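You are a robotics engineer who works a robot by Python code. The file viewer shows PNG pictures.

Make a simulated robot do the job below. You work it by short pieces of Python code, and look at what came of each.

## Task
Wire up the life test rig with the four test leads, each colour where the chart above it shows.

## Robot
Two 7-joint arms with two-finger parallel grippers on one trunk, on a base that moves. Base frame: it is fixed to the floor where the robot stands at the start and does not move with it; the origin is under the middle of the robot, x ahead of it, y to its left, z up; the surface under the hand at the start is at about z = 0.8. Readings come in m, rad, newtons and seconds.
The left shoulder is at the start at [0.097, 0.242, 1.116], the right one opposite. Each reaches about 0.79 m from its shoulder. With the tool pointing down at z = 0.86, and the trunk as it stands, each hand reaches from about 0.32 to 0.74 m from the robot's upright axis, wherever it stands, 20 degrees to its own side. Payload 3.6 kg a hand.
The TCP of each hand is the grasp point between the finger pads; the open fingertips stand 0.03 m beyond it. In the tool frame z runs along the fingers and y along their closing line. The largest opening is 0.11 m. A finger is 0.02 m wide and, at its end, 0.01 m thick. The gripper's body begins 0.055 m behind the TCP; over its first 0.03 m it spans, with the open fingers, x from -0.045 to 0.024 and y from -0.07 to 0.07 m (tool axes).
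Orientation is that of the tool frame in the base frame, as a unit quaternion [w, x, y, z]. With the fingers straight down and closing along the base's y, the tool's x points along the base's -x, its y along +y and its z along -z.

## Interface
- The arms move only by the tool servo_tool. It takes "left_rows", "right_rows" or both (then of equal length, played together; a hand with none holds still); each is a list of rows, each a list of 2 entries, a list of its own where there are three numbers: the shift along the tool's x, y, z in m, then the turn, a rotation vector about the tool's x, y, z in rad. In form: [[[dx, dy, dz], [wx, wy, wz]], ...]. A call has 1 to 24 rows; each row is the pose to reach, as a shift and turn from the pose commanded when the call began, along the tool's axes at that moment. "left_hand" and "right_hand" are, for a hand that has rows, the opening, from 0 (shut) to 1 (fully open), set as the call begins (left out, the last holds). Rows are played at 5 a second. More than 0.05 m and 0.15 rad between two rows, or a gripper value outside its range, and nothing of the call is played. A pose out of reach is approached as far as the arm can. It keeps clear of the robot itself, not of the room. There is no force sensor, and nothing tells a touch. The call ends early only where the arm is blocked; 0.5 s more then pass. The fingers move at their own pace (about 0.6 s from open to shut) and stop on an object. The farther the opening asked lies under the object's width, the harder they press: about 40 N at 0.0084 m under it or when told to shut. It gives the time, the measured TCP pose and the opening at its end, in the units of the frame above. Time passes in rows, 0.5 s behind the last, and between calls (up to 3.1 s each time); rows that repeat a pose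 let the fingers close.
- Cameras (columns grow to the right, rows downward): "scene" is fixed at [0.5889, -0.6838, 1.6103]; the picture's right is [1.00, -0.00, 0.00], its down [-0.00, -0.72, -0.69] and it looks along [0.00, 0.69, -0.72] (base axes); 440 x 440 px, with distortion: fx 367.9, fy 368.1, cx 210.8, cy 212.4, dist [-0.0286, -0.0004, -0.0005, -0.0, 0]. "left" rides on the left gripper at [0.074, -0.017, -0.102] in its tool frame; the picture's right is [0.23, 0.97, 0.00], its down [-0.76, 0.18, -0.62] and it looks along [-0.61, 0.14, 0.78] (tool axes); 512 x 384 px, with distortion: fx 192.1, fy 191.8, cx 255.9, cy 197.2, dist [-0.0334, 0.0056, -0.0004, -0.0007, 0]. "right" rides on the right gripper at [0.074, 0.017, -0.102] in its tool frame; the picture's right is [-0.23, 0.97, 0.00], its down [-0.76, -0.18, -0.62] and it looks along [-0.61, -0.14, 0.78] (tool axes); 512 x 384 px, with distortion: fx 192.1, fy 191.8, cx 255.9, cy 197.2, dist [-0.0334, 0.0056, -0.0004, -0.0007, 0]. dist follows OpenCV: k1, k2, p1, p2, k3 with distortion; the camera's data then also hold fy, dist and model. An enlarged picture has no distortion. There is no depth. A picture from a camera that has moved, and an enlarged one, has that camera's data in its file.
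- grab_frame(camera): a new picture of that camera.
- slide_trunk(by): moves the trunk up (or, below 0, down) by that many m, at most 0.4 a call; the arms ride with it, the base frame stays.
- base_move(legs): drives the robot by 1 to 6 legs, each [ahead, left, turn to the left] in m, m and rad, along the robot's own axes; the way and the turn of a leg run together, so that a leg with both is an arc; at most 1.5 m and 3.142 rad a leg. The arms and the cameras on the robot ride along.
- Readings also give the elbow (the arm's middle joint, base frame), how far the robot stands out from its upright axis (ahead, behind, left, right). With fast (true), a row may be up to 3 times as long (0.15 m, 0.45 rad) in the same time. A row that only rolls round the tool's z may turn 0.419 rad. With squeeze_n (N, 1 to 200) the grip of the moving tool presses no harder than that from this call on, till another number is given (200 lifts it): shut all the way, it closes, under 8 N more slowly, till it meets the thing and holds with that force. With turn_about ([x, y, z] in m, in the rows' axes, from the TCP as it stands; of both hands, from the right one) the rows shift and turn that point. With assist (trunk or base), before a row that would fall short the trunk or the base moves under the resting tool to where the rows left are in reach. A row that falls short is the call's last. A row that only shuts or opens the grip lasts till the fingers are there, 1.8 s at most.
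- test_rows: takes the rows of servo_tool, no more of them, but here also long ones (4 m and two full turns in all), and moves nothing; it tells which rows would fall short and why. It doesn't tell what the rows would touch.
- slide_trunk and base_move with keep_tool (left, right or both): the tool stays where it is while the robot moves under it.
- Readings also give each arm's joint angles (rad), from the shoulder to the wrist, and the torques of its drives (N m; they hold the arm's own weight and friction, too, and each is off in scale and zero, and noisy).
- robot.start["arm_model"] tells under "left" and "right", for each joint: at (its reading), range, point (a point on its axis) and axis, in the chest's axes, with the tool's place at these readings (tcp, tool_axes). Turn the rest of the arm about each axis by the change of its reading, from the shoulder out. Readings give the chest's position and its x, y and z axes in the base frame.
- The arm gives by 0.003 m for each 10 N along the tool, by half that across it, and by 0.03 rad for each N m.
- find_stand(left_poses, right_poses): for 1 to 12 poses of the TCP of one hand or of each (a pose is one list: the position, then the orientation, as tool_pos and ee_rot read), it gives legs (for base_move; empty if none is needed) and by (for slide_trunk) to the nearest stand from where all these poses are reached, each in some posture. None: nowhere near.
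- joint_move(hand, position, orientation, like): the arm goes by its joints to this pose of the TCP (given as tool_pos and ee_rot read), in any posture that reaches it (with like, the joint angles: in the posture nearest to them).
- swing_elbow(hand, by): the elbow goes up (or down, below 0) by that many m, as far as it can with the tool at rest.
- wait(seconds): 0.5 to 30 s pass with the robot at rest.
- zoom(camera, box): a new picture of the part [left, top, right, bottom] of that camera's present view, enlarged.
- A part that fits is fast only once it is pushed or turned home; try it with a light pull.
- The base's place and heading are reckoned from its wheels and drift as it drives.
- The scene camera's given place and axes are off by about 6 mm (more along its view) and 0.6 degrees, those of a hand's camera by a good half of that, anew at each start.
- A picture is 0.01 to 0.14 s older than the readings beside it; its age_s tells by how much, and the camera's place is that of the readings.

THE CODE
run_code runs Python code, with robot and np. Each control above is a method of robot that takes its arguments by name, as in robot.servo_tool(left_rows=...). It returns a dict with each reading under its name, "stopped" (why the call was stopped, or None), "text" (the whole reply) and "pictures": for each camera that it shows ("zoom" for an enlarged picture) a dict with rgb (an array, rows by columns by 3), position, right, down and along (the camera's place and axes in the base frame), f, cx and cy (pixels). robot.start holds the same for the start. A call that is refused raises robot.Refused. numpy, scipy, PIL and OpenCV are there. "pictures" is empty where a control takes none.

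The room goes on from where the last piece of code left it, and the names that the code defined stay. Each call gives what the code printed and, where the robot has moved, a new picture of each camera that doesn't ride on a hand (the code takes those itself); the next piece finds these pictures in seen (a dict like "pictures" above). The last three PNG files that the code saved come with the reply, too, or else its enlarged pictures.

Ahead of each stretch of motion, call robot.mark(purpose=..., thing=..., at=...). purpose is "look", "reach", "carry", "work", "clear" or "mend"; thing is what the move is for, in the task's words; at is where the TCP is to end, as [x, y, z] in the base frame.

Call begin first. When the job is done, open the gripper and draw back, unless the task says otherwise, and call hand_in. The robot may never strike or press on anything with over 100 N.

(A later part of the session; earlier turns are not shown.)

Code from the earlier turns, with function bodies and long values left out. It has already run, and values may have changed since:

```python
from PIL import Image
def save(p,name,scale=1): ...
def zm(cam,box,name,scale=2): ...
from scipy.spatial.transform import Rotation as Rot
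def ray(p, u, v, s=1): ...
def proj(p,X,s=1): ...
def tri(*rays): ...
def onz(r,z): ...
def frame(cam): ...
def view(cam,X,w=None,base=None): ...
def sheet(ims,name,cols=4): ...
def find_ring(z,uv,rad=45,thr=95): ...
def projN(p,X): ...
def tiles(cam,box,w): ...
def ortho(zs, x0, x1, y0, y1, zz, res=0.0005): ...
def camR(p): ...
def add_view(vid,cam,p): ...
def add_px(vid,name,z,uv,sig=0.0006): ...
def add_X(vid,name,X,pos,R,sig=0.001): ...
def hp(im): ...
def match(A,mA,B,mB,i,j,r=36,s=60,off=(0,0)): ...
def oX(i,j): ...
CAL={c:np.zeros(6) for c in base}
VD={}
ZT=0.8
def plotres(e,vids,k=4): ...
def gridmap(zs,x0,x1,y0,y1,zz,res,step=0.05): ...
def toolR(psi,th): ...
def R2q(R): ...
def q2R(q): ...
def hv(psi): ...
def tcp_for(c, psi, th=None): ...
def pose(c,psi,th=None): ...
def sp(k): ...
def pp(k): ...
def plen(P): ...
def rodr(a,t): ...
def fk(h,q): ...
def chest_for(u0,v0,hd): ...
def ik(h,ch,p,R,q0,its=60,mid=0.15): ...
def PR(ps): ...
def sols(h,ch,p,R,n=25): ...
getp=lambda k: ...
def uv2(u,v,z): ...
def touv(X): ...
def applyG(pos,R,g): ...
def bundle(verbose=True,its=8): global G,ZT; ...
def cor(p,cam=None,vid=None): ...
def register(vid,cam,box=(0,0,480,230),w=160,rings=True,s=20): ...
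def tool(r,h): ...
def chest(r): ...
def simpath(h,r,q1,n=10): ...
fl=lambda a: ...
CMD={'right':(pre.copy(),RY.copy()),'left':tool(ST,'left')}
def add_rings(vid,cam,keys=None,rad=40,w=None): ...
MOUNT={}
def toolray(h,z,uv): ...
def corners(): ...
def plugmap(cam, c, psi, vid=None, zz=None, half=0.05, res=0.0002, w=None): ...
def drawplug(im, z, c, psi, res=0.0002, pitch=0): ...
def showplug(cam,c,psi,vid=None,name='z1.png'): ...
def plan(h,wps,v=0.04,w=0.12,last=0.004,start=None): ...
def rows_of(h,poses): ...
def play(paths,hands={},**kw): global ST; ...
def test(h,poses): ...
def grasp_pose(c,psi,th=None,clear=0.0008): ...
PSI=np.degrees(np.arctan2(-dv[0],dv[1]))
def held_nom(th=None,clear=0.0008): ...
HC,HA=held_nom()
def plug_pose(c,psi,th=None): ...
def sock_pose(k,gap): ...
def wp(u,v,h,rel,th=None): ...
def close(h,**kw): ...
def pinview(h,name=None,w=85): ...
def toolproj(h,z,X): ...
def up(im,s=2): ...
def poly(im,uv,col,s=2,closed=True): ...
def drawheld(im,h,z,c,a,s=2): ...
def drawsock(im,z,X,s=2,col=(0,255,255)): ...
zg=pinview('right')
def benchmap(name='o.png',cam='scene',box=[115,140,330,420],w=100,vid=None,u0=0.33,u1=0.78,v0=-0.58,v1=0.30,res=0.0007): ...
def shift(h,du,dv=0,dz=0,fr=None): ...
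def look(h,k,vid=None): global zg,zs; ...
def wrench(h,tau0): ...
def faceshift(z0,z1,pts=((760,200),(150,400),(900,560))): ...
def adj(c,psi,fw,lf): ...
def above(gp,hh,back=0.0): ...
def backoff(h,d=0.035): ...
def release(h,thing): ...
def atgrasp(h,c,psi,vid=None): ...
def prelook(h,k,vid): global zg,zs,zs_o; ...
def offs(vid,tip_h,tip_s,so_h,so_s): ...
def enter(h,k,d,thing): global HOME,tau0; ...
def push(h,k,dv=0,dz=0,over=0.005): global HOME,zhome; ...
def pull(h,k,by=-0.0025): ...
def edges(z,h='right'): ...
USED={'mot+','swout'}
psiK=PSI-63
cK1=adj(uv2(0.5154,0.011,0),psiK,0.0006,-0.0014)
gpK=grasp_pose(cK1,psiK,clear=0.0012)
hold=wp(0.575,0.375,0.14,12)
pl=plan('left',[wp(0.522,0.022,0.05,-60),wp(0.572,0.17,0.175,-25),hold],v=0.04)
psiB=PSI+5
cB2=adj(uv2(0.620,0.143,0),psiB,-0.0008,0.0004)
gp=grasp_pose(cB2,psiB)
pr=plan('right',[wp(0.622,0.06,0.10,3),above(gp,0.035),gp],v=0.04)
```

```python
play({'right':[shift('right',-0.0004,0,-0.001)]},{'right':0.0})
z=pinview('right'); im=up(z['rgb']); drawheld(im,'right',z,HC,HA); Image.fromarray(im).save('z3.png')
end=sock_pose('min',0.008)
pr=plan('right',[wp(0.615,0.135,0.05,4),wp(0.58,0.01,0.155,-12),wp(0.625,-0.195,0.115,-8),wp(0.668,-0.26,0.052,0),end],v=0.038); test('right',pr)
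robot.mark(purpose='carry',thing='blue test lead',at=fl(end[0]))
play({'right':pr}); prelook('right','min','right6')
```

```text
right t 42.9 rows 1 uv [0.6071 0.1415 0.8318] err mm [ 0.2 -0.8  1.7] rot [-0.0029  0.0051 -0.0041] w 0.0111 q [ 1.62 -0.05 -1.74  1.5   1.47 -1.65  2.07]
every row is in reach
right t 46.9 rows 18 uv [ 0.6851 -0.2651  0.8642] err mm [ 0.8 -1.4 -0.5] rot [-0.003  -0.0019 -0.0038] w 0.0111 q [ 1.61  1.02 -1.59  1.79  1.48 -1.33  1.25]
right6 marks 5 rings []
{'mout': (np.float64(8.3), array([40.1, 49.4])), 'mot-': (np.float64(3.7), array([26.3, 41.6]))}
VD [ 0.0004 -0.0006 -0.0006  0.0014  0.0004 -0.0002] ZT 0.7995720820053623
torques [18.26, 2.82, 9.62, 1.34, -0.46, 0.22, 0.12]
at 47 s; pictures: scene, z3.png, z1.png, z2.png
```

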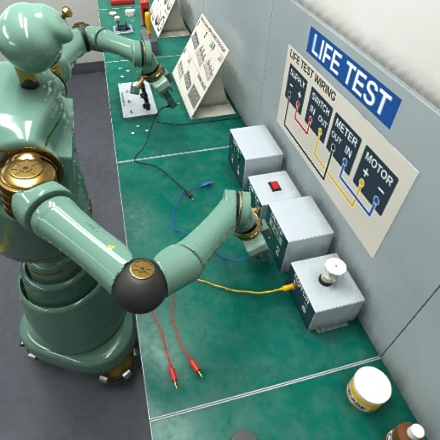

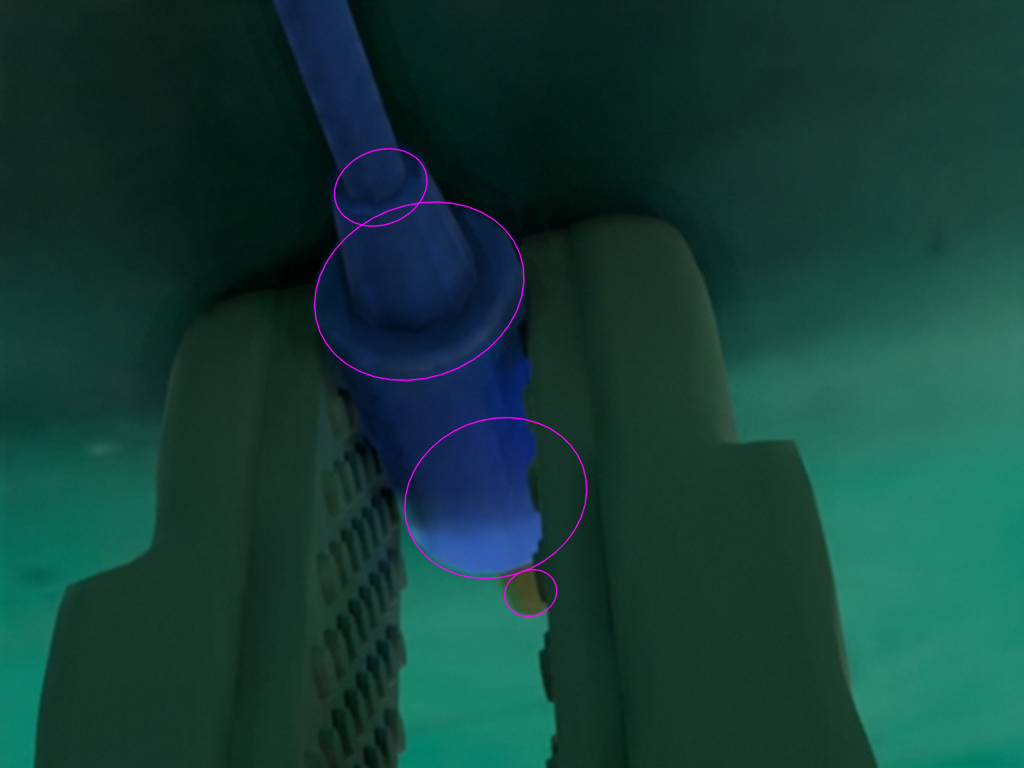

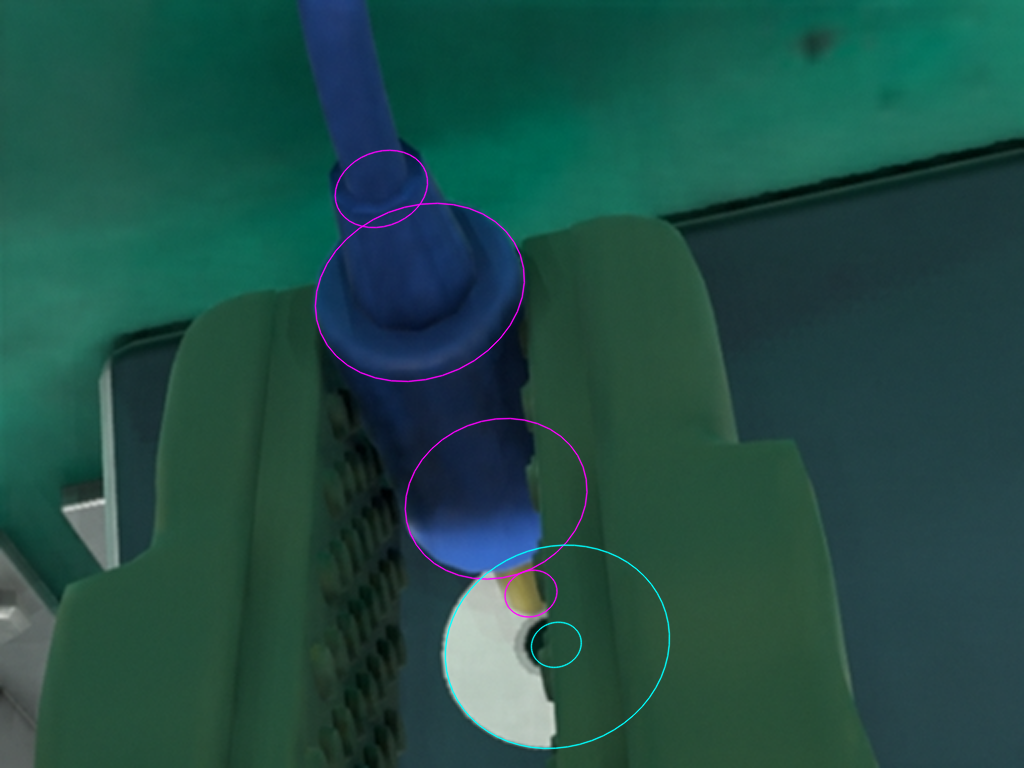

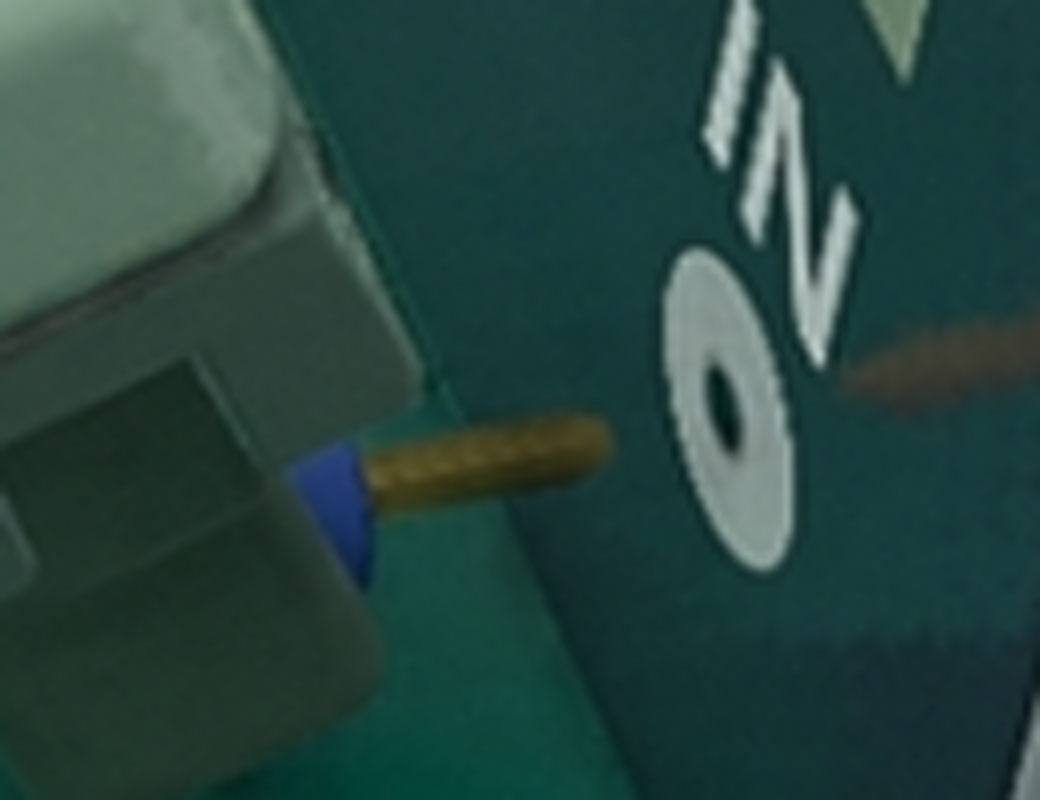

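```python
def tiperr(h,vid):
    # where the pin tip is by the camera fit, less where the command would put it
    c=cor(zg,vid=vid); t,Rm=MOUNT[h]; D=CAL[h]; Rc=Rm@Rot.from_rotvec(D[3:]).as_matrix(); tc=t+Rm@D[:3]
    Rt=camR(c)@Rc.T; pt=c['position']-Rt@tc; X=HC+0.027*HA
    return touv(pt+Rt@X-CMD[h][0]-CMD[h][1]@X)
d=offs('right6',(530,591),(581,443),(554,643),(726,411)); e=tiperr('right','right6'); print('tip err',e*1000)
d2=d+np.array([0.7,0.5,0.5])*e; print(d2*1000)
assert abs(d2[1:]).max()<0.002
enter('right','min',d2,'blue test lead')
```

```text
tip [ 0.7246 -0.2645  0.8394] [0. 0.] sock [ 0.7334 -0.2642  0.8394] [0.0001 0.0001] sock-tip mm [8.7357 0.2898 0.0454]
tip err [ 1.076  -0.7158  0.1488]
[ 9.4888 -0.0681  0.1198]
right t 47.9 rows 4 uv [ 0.6958 -0.2642  0.8661] err mm [ 1.  -0.5  1.3] rot [ 0.0029  0.0013 -0.0005] w 0.0111 q [ 1.61  1.   -1.58  1.74  1.49 -1.33  1.23]
scene crop origin 89 149
torques [20.01, 2.24, 9.72, 0.82, -0.59, 0.06, 0.08]
F [-0.0358 -0.8206  1.1257]
at 48 s; pictures: scene, z1.png, z2.png
```

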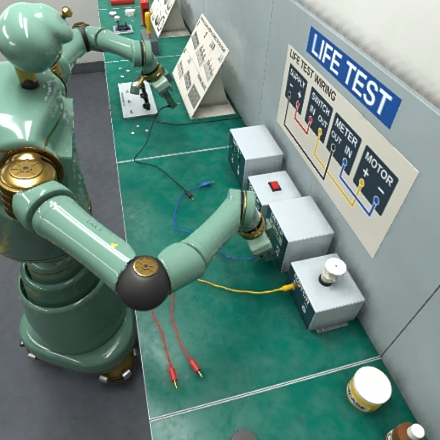

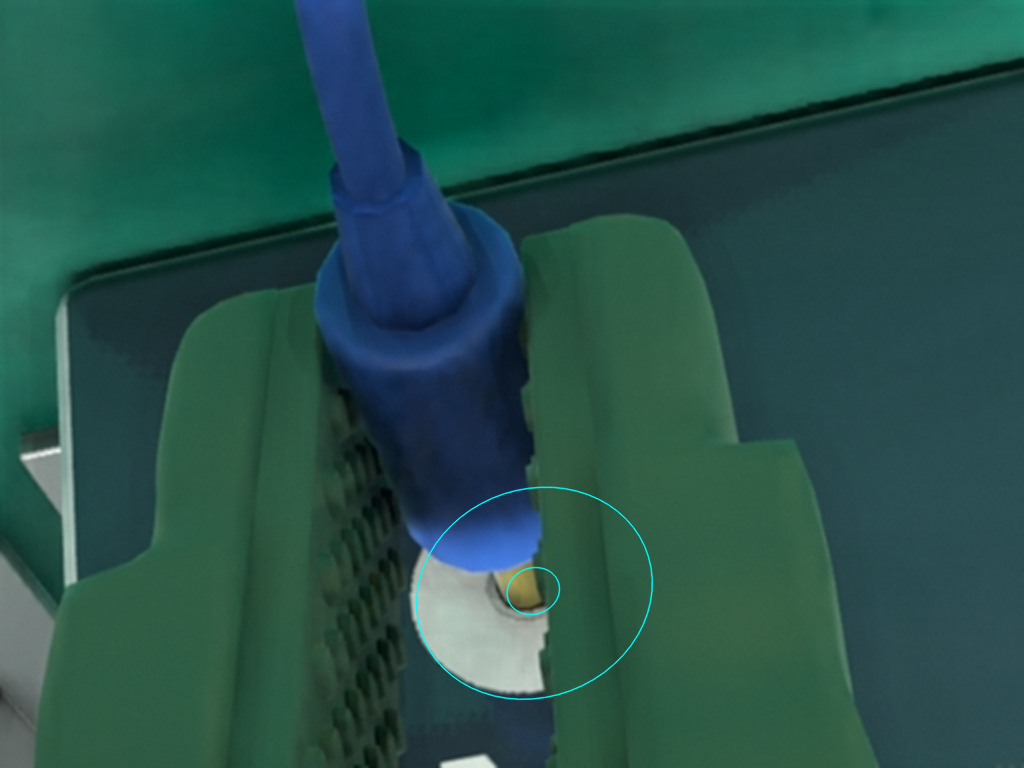

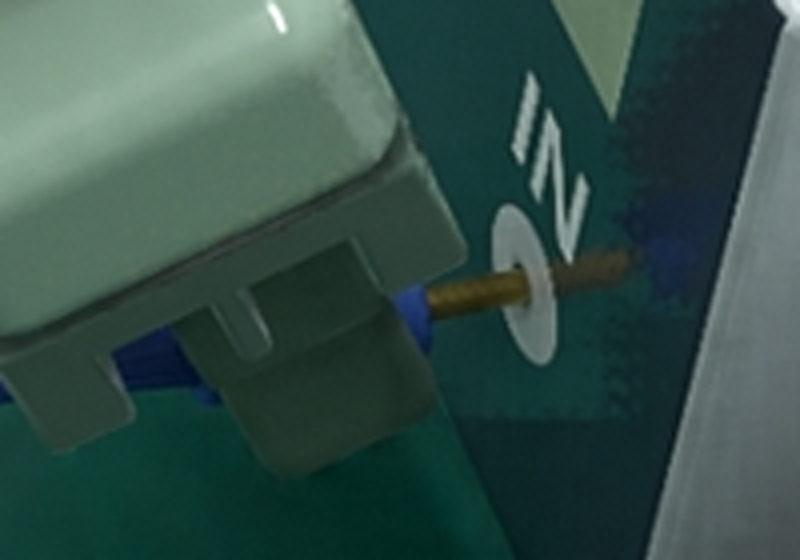

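```python
push('right','min',over=0.0055)
```

```text
right t 49.4 rows 6 uv [ 0.7087 -0.2635  0.8658] err mm [-5.1  0.3  1. ] rot [-0.0002  0.008  -0.0014] w 0.0111 q [ 1.61  0.95 -1.57  1.66  1.52 -1.33  1.18]
scene crop origin 89 149
torques [24.39, 1.25, 11.66, -0.87, -2.48, 1.14, 0.14]
F [15.2447 -0.208  -0.8226]
[(286.3, -3), (304.4, -24)]
at 49 s; pictures: scene, z1.png, z2.png
```

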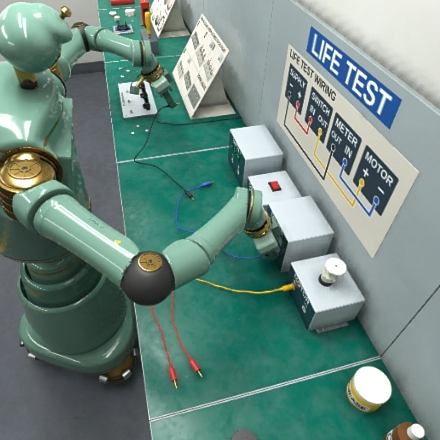

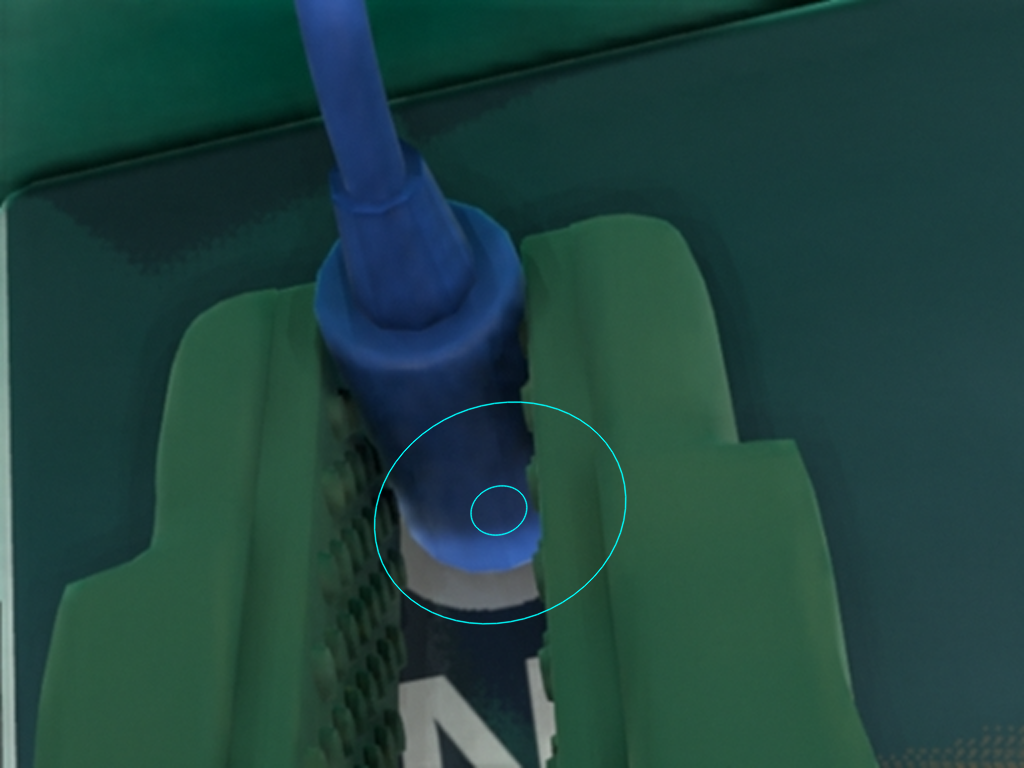

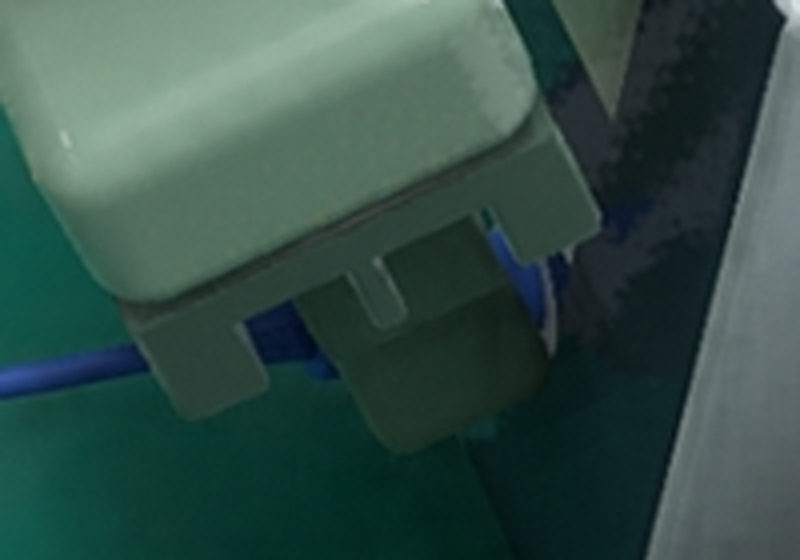

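```python
pull('right','min',-0.002); USED.add('min')
benchmap(v0=-0.2,v1=0.35,box=[115,130,270,280],w=80,res=0.0005)
```

```text
right t 50.0 rows 2 uv [ 0.7082 -0.2635  0.8654] err mm [1.9 0.3 0.6] rot [-0.0011 -0.0066 -0.0052] w 0.0111 q [ 1.61  0.97 -1.57  1.69  1.49 -1.32  1.2 ]
scene crop origin 89 149
torques [16.86, 3.24, 8.15, 2.0, 0.71, -0.35, 0.1]
F [-8.7745 -0.3037  0.9466]
[(272.1, 3), (285.8, -6), (305.6, -27)]
at 50 s; pictures: scene, z1.png, z2.png, o.png
```

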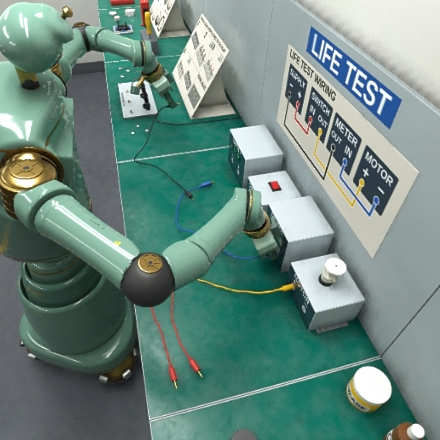

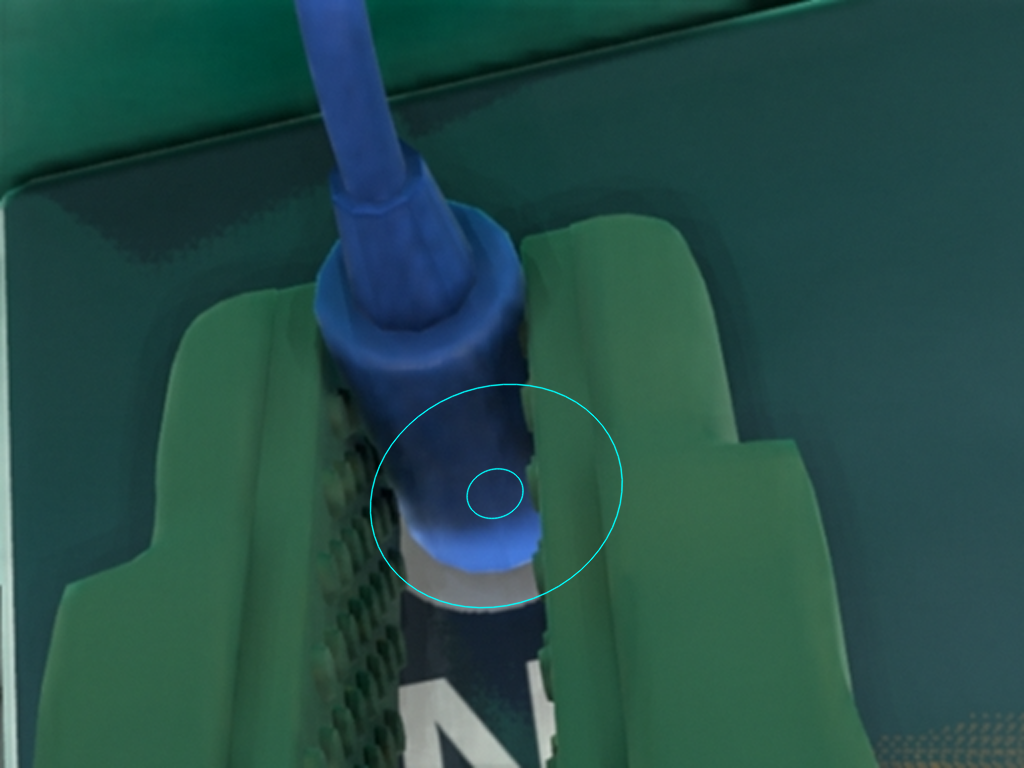

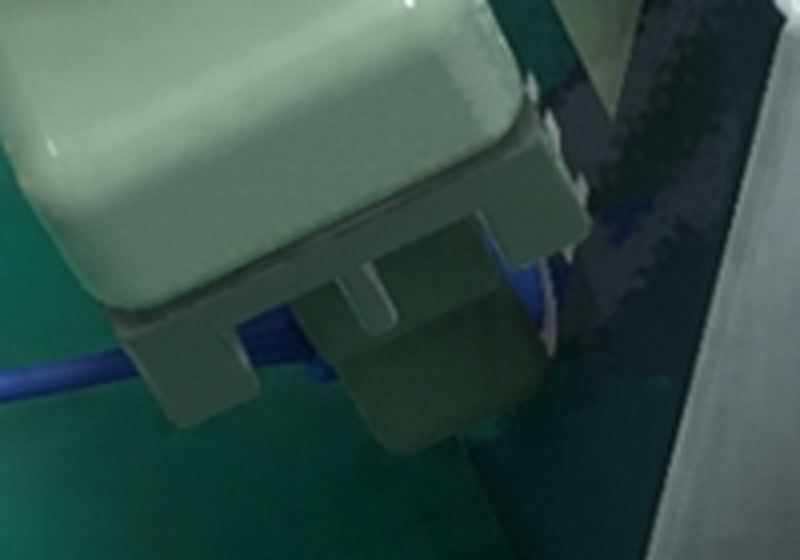

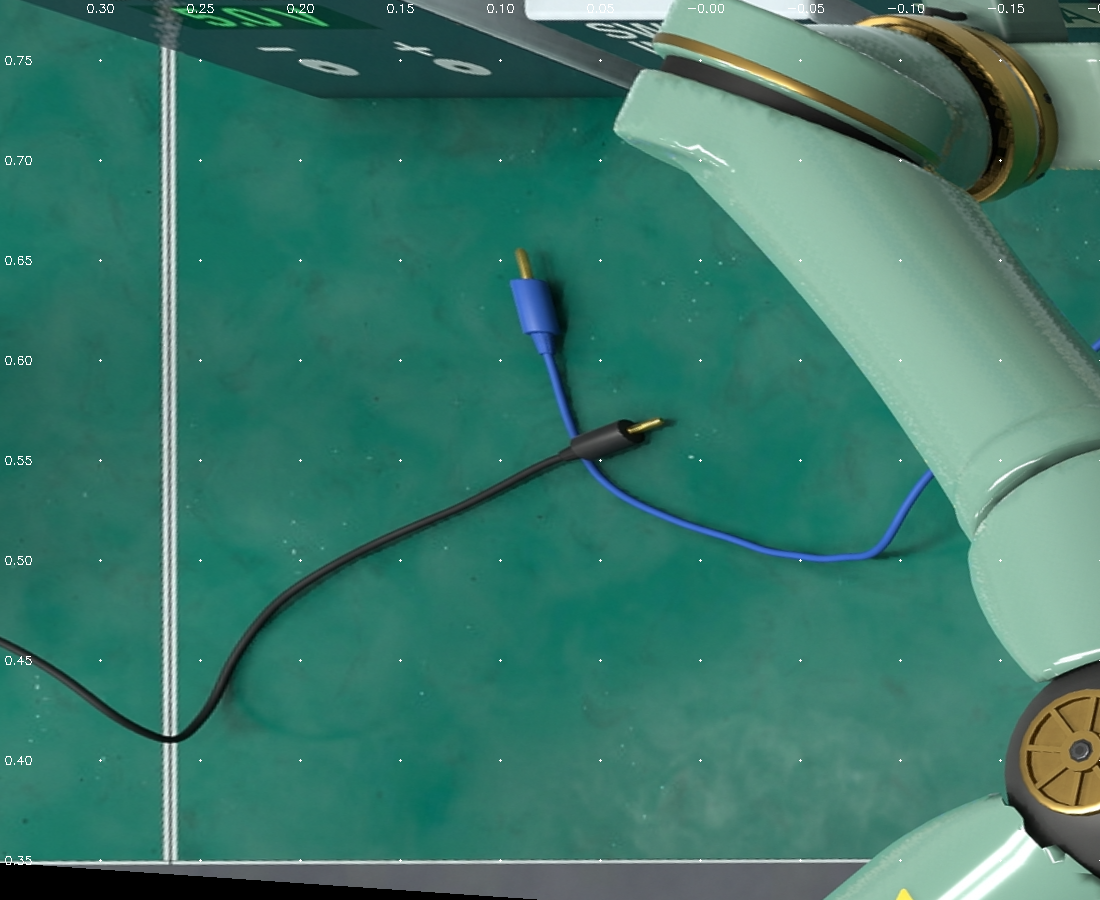

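```python
o=showplug('scene',uv2(0.626,0.0835,0),PSI+11.5)
```

```text
at 50 s; pictures: z1.png
```

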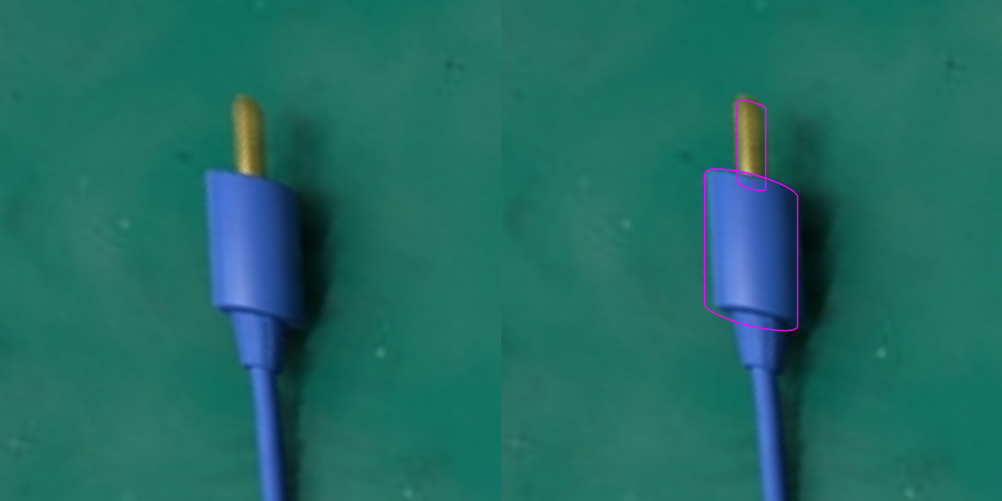

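```python
psi=PSI+14.9; cB1=adj(uv2(0.626,0.0835,0),psi,0.0005,-0.0012); gp=grasp_pose(cB1,psi,clear=0.0002)
pr=plan('right',[backoff('right'),wp(0.655,-0.10,0.115,6),above(gp,0.045),gp],v=0.042); test('right',pr)
release('right','blue test lead')
robot.mark(purpose='reach',thing='blue test lead',at=fl(gp[0]))
play({'right':pr})
atgrasp('right',cB1,psi); save(frame('right'),'R.png',2)
```

```text
every row is in reach
right t 50.8 rows 1 uv [ 0.7043 -0.2647  0.8651] err mm [-2.  -0.9  0.3] rot [ 0.0021  0.0033 -0.0047] w 0.031 q [ 1.61  0.97 -1.57  1.69  1.5  -1.32  1.2 ]
right t 54.1 rows 15 uv [0.6152 0.0791 0.831 ] err mm [ 0.  -0.3  0.5] rot [-0.0015  0.0029  0.0035] w 0.0311 q [ 1.61  0.19 -1.72  1.7   1.4  -1.56  1.83]
at 54 s; pictures: scene, z1.png, R.png
```

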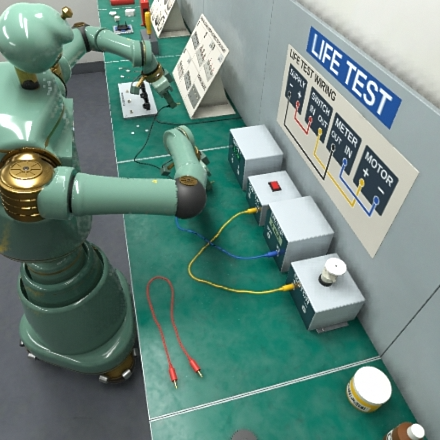

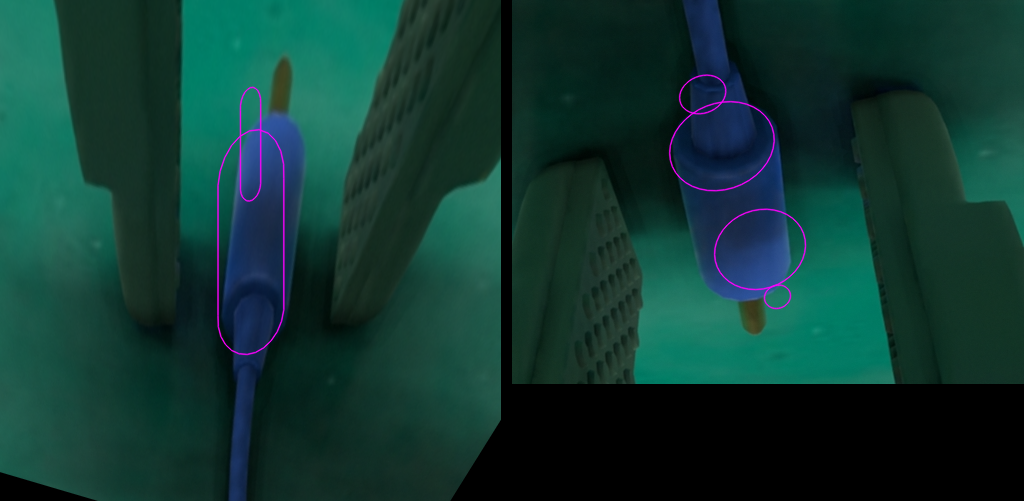

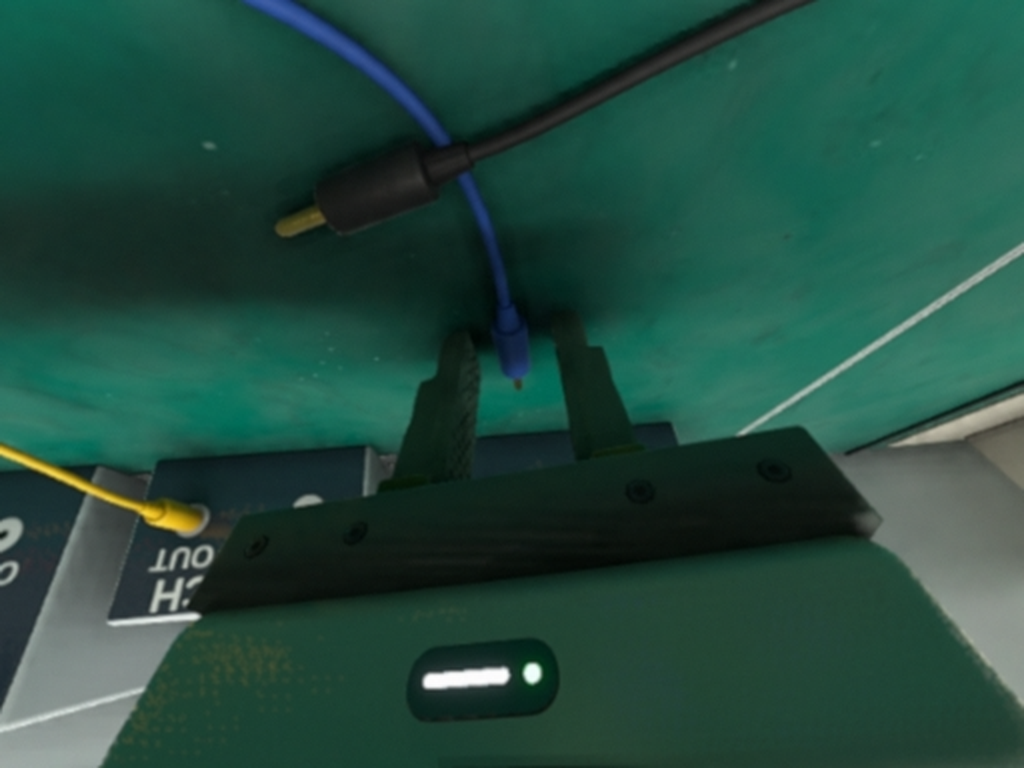

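```python
register('right7','right',box=(40,0,440,200),rings=False); bundle(0); print(VD['right7'])
im,zB=plugmap('right',cB1,psi,'right7'); Image.fromarray(up(im)).save('z1.png')
def mappt(c,psi,col,row): return np.array([c[0],c[1],ZT+0.0065])+(250-row)*0.0002*hv(psi)+(250-col)*0.0002*hv(psi+90)
cs0=uv2(0.626,0.0835,0); ps0=PSI+11.5; so=cor(frame('scene'),'scene')['position']
def rr(o,X): d=X-o; return o,d/np.linalg.norm(d)
z=pinview('right'); im2=up(z['rgb']); drawheld(im2,'right',z,HC,HA); Image.fromarray(im2).save('z2.png')
```

```text
right7 marks 16 rings []
[ 0.0004 -0.0004  0.0005  0.0008  0.0015  0.0009]
at 54 s; pictures: z1.png, z2.png
```

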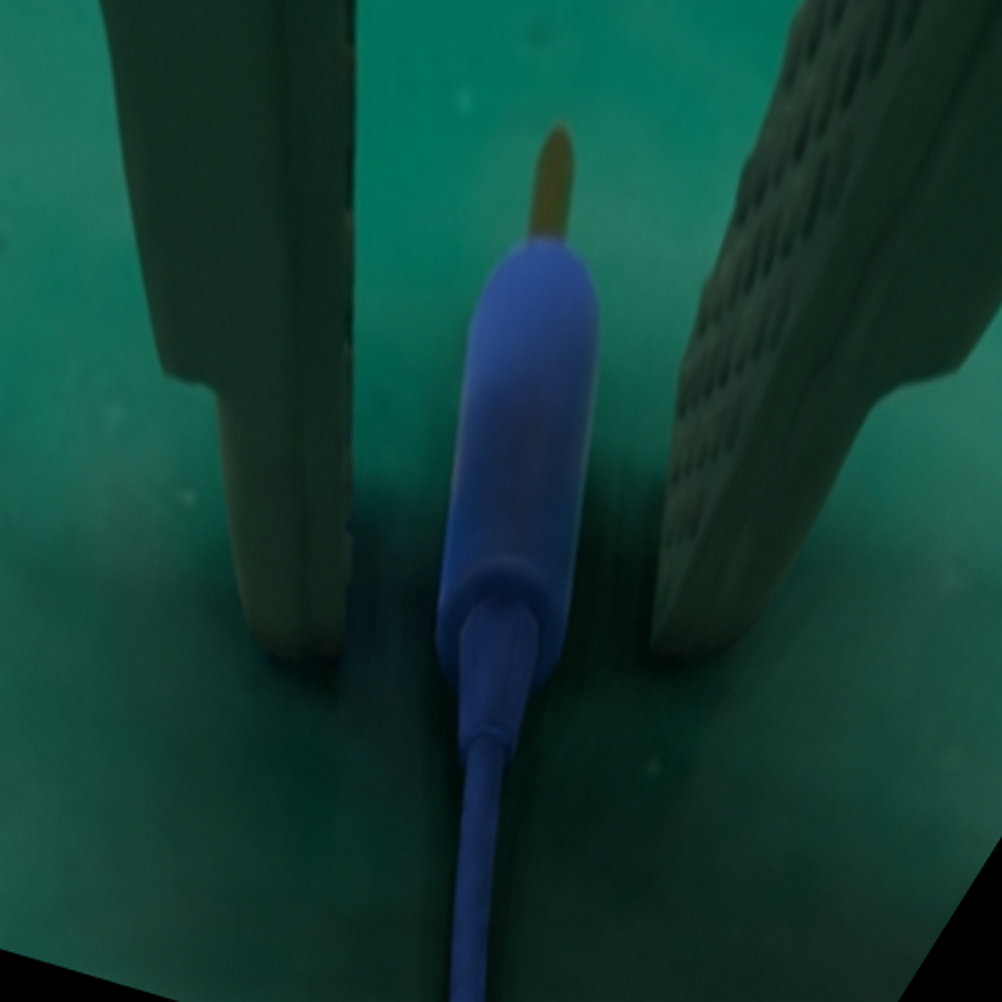

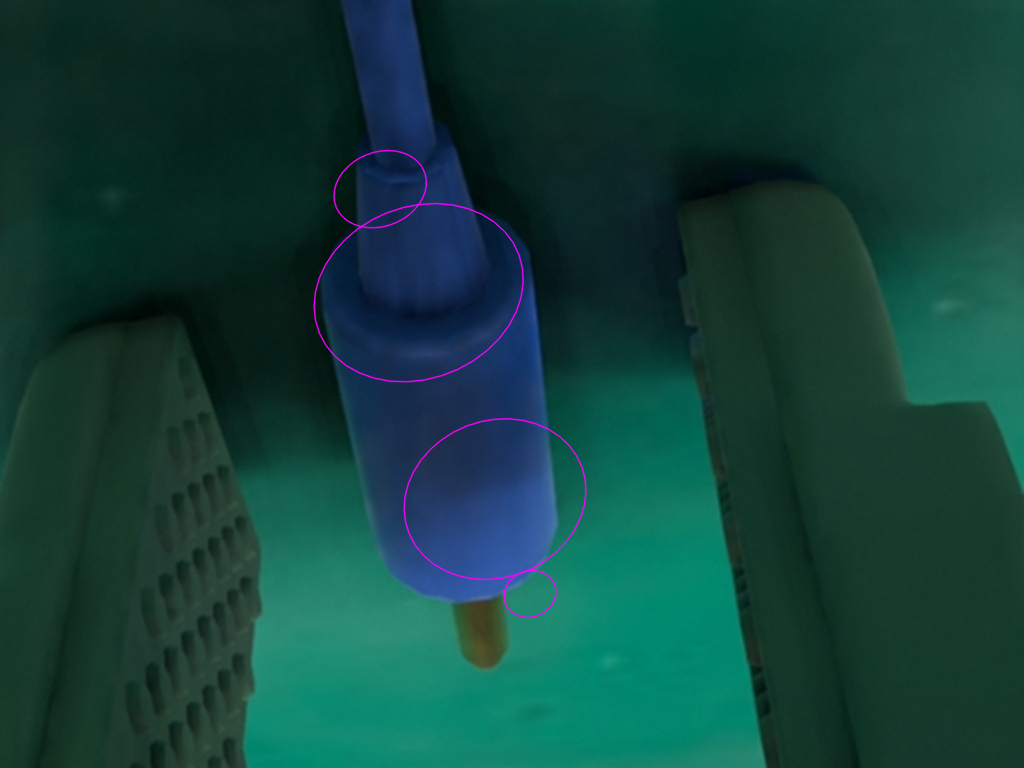

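```python
zh=cor(z,vid='right7')
A,ra=tri(ray(zh,482,644,2),rr(so,mappt(cs0,ps0,247.5,107))); B,rb=tri(ray(zh,402,150,2),rr(so,mappt(cs0,ps0,262,368)))
ax=touv(A-B); print(touv(A),ra,touv(B),rb,'len',np.linalg.norm(ax),'yaw',np.degrees(np.arctan2(ax[1],ax[0])),'pitch',np.degrees(np.arcsin(ax[2]/np.linalg.norm(ax))))
cB=B+(A-B)*0.0225/0.0495; print('centre',touv(cB),'planned',touv(cB1))
```

```text
[0.6526 0.0848 0.8106] [0.0001 0.0001] [0.6036 0.0775 0.8051] [0.0001 0.0001] len 0.049830488077179665 yaw 8.41403753576563 pitch 6.282554897973546
centre [0.6258 0.0808 0.8076] planned [0.6268 0.0825 0.    ]
at 54 s; pictures: none, as the robot has not moved
```

```python
gp=plug_pose(cB+np.array([0,0,-0.0009]),PSI+8.4,31.3)
robot.mark(purpose='reach',thing='blue test lead',at=fl(gp[0]))
play({'right':plan('right',[gp],w=0.09)}); close('right')
z=pinview('right'); im2=up(z['rgb']); drawheld(im2,'right',z,HC,HA); Image.fromarray(im2).save('z1.png')
```

```text
right t 55.5 rows 5 uv [0.6117 0.0797 0.8315] err mm [0.4 1.1 1.1] rot [-0.0045  0.0017 -0.0046] w 0.031 q [ 1.6   0.18 -1.76  1.76  1.28 -1.64  2.08]
right t 56.1 rows 1 uv [0.6119 0.0778 0.8299] err mm [ 0.6 -0.9 -0.5] rot [-0.0045  0.0017 -0.0046] w 0.0114 q [ 1.6   0.18 -1.76  1.77  1.28 -1.64  2.08]
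at 56 s; pictures: scene, z1.png
```

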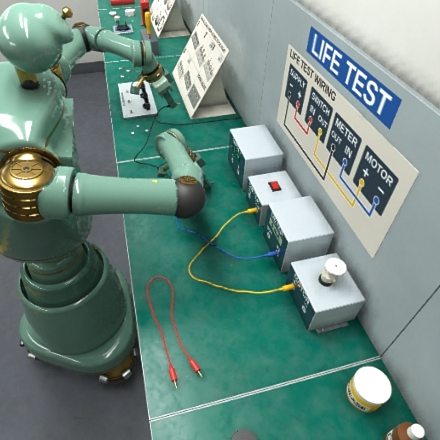

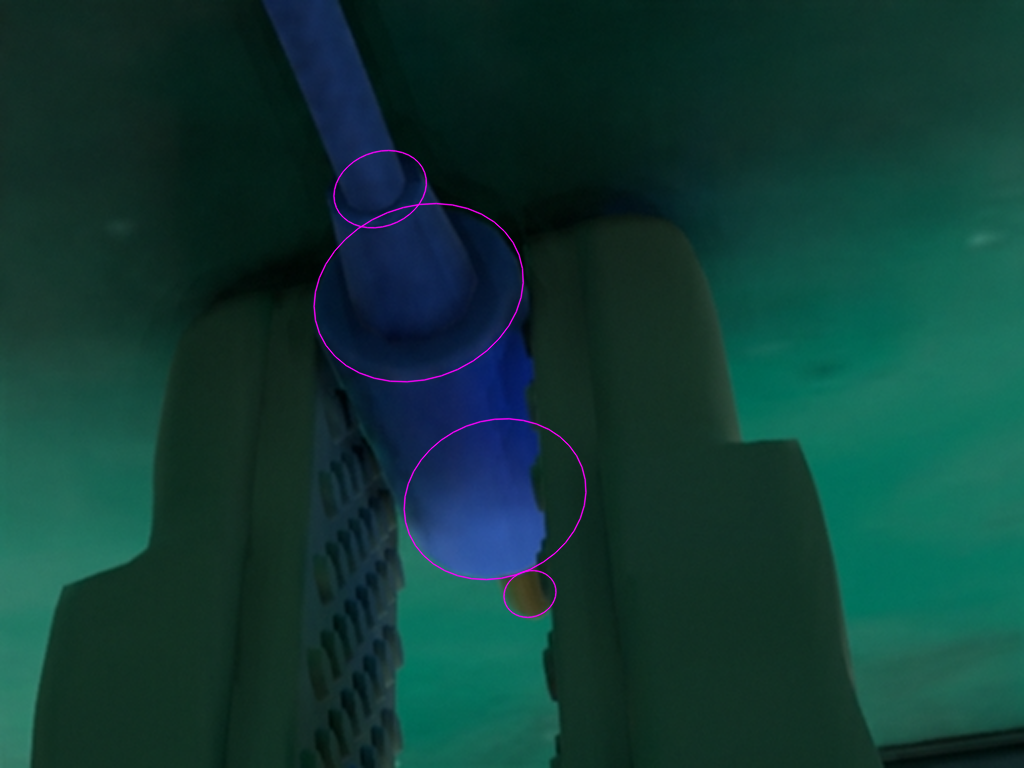

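```python
end=sock_pose('mot-',0.008)
pr=plan('right',[wp(0.626,0.07,0.028,8,29),wp(0.62,-0.035,0.07,0),wp(0.585,-0.22,0.13,-10),wp(0.615,-0.395,0.10,-6),wp(0.668,-0.432,0.052,0),end],v=0.038); test('right',pr)
robot.mark(purpose='carry',thing='blue test lead',at=fl(end[0]))
play({'right':pr}); prelook('right','mot-','right8')
```

```text
every row is in reach
right t 60.5 rows 20 uv [ 0.6844 -0.4346  0.866 ] err mm [-0.6 -0.9  1.1] rot [ 0.0007 -0.0004 -0.001 ] w 0.0114 q [ 1.65  1.24 -1.65  1.49  1.71 -1.11  0.61]
right8 marks 5 rings []
{}
VD [ 0.0006 -0.0002  0.      0.0002  0.0011  0.0008] ZT 0.7996844696463282
torques [16.63, 2.28, 9.21, 0.7, -0.26, 0.47, 0.09]
at 60 s; pictures: scene, z1.png, z2.png
```

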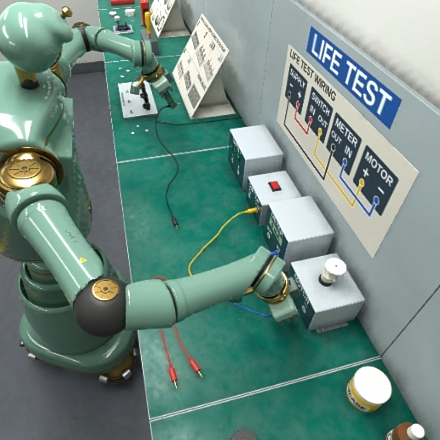

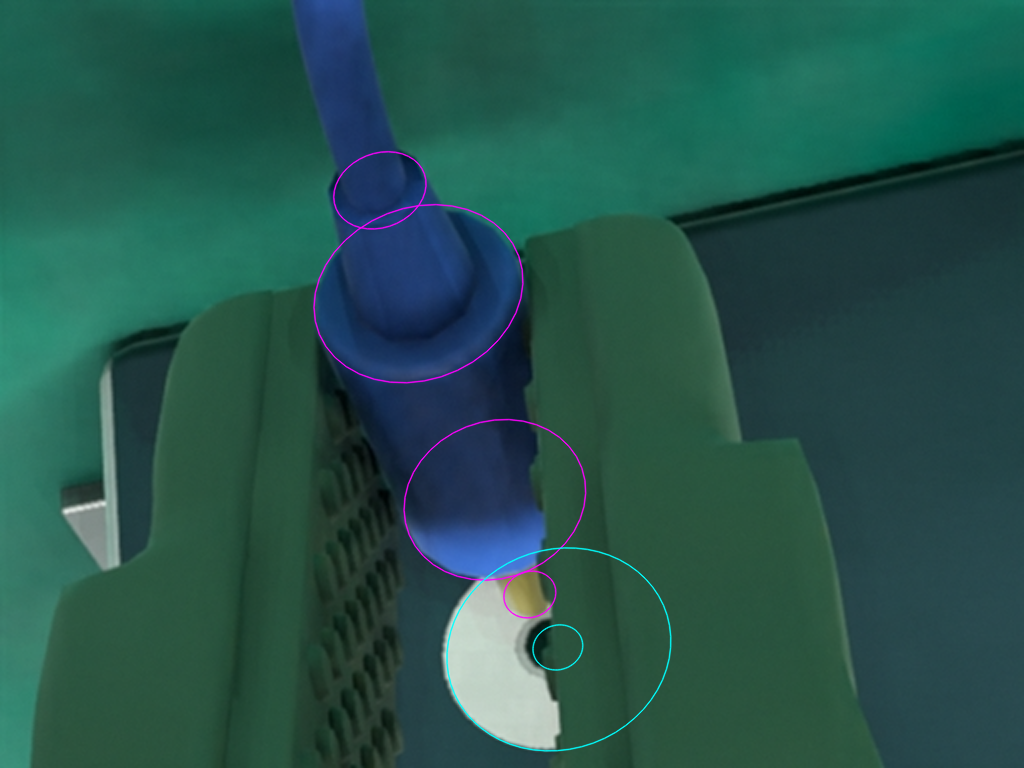

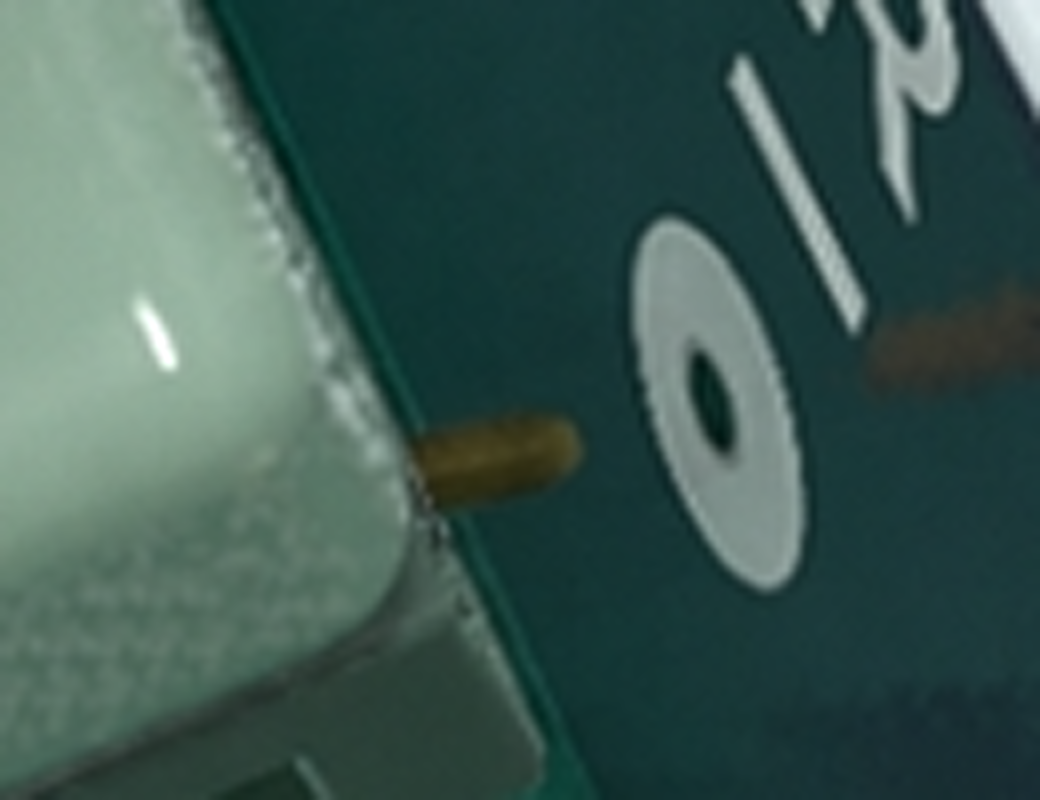

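```python
d=offs('right8',(530,593),(546,451),(554,645),(715,405)); e=tiperr('right','right8'); print('tip err',e*1000)
d2=d+np.array([0.7,0.5,0.5])*e; print(d2*1000)
assert abs(d2[1:]).max()<0.002
enter('right','mot-',d2,'blue test lead')
```

```text
tip [ 0.7242 -0.4345  0.8398] [0. 0.] sock [ 0.7334 -0.4342  0.8397] [0. 0.] sock-tip mm [ 9.2101  0.3484 -0.1095]
tip err [ 0.5925 -0.9271  0.0014]
[ 9.6248 -0.1151 -0.1087]
right t 61.5 rows 4 uv [ 0.6961 -0.4344  0.8655] err mm [ 0.5 -0.6  0.7] rot [ 0.0007 -0.0004 -0.001 ] w 0.0114 q [ 1.65  1.2  -1.64  1.44  1.72 -1.11  0.6 ]
scene crop origin 91 149
torques [16.81, 2.49, 8.94, 0.61, -0.2, 0.52, 0.11]
F [ 0.2521  0.124  -0.4685]
at 61 s; pictures: scene, z1.png, z2.png
```

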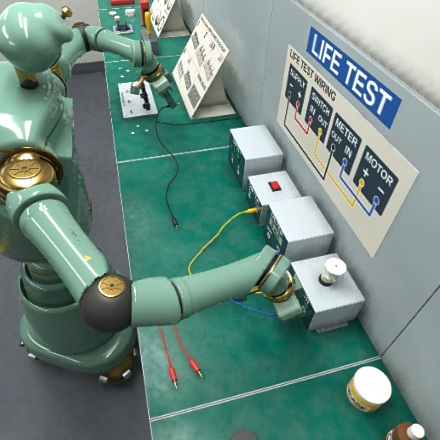

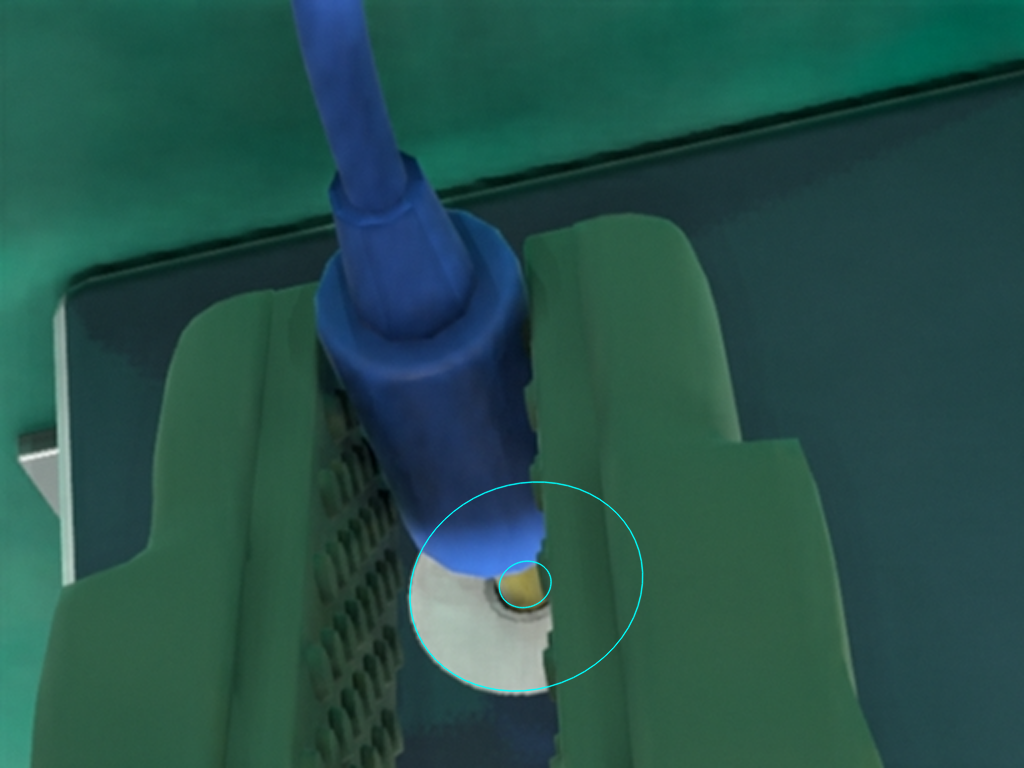

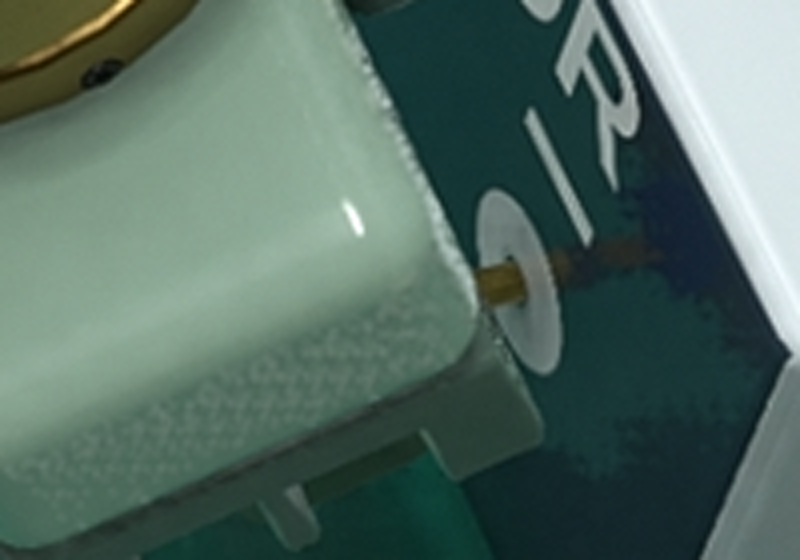

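```python
push('right','mot-',dv=-0.0003,over=0.0058)
```

```text
right t 62.9 rows 6 uv [ 0.7085 -0.4335  0.8655] err mm [-6.4  0.6  0.7] rot [0.0016 0.0137 0.003 ] w 0.0114 q [ 1.65  1.14 -1.63  1.35  1.76 -1.13  0.55]
scene crop origin 91 149
torques [24.59, 0.02, 12.98, -1.65, -1.72, 2.9, 0.15]
F [18.697  -4.0448  1.204 ]
[(272.6, 4), (288.7, -3), (305.5, -28)]
at 63 s; pictures: scene, z1.png, z2.png
```

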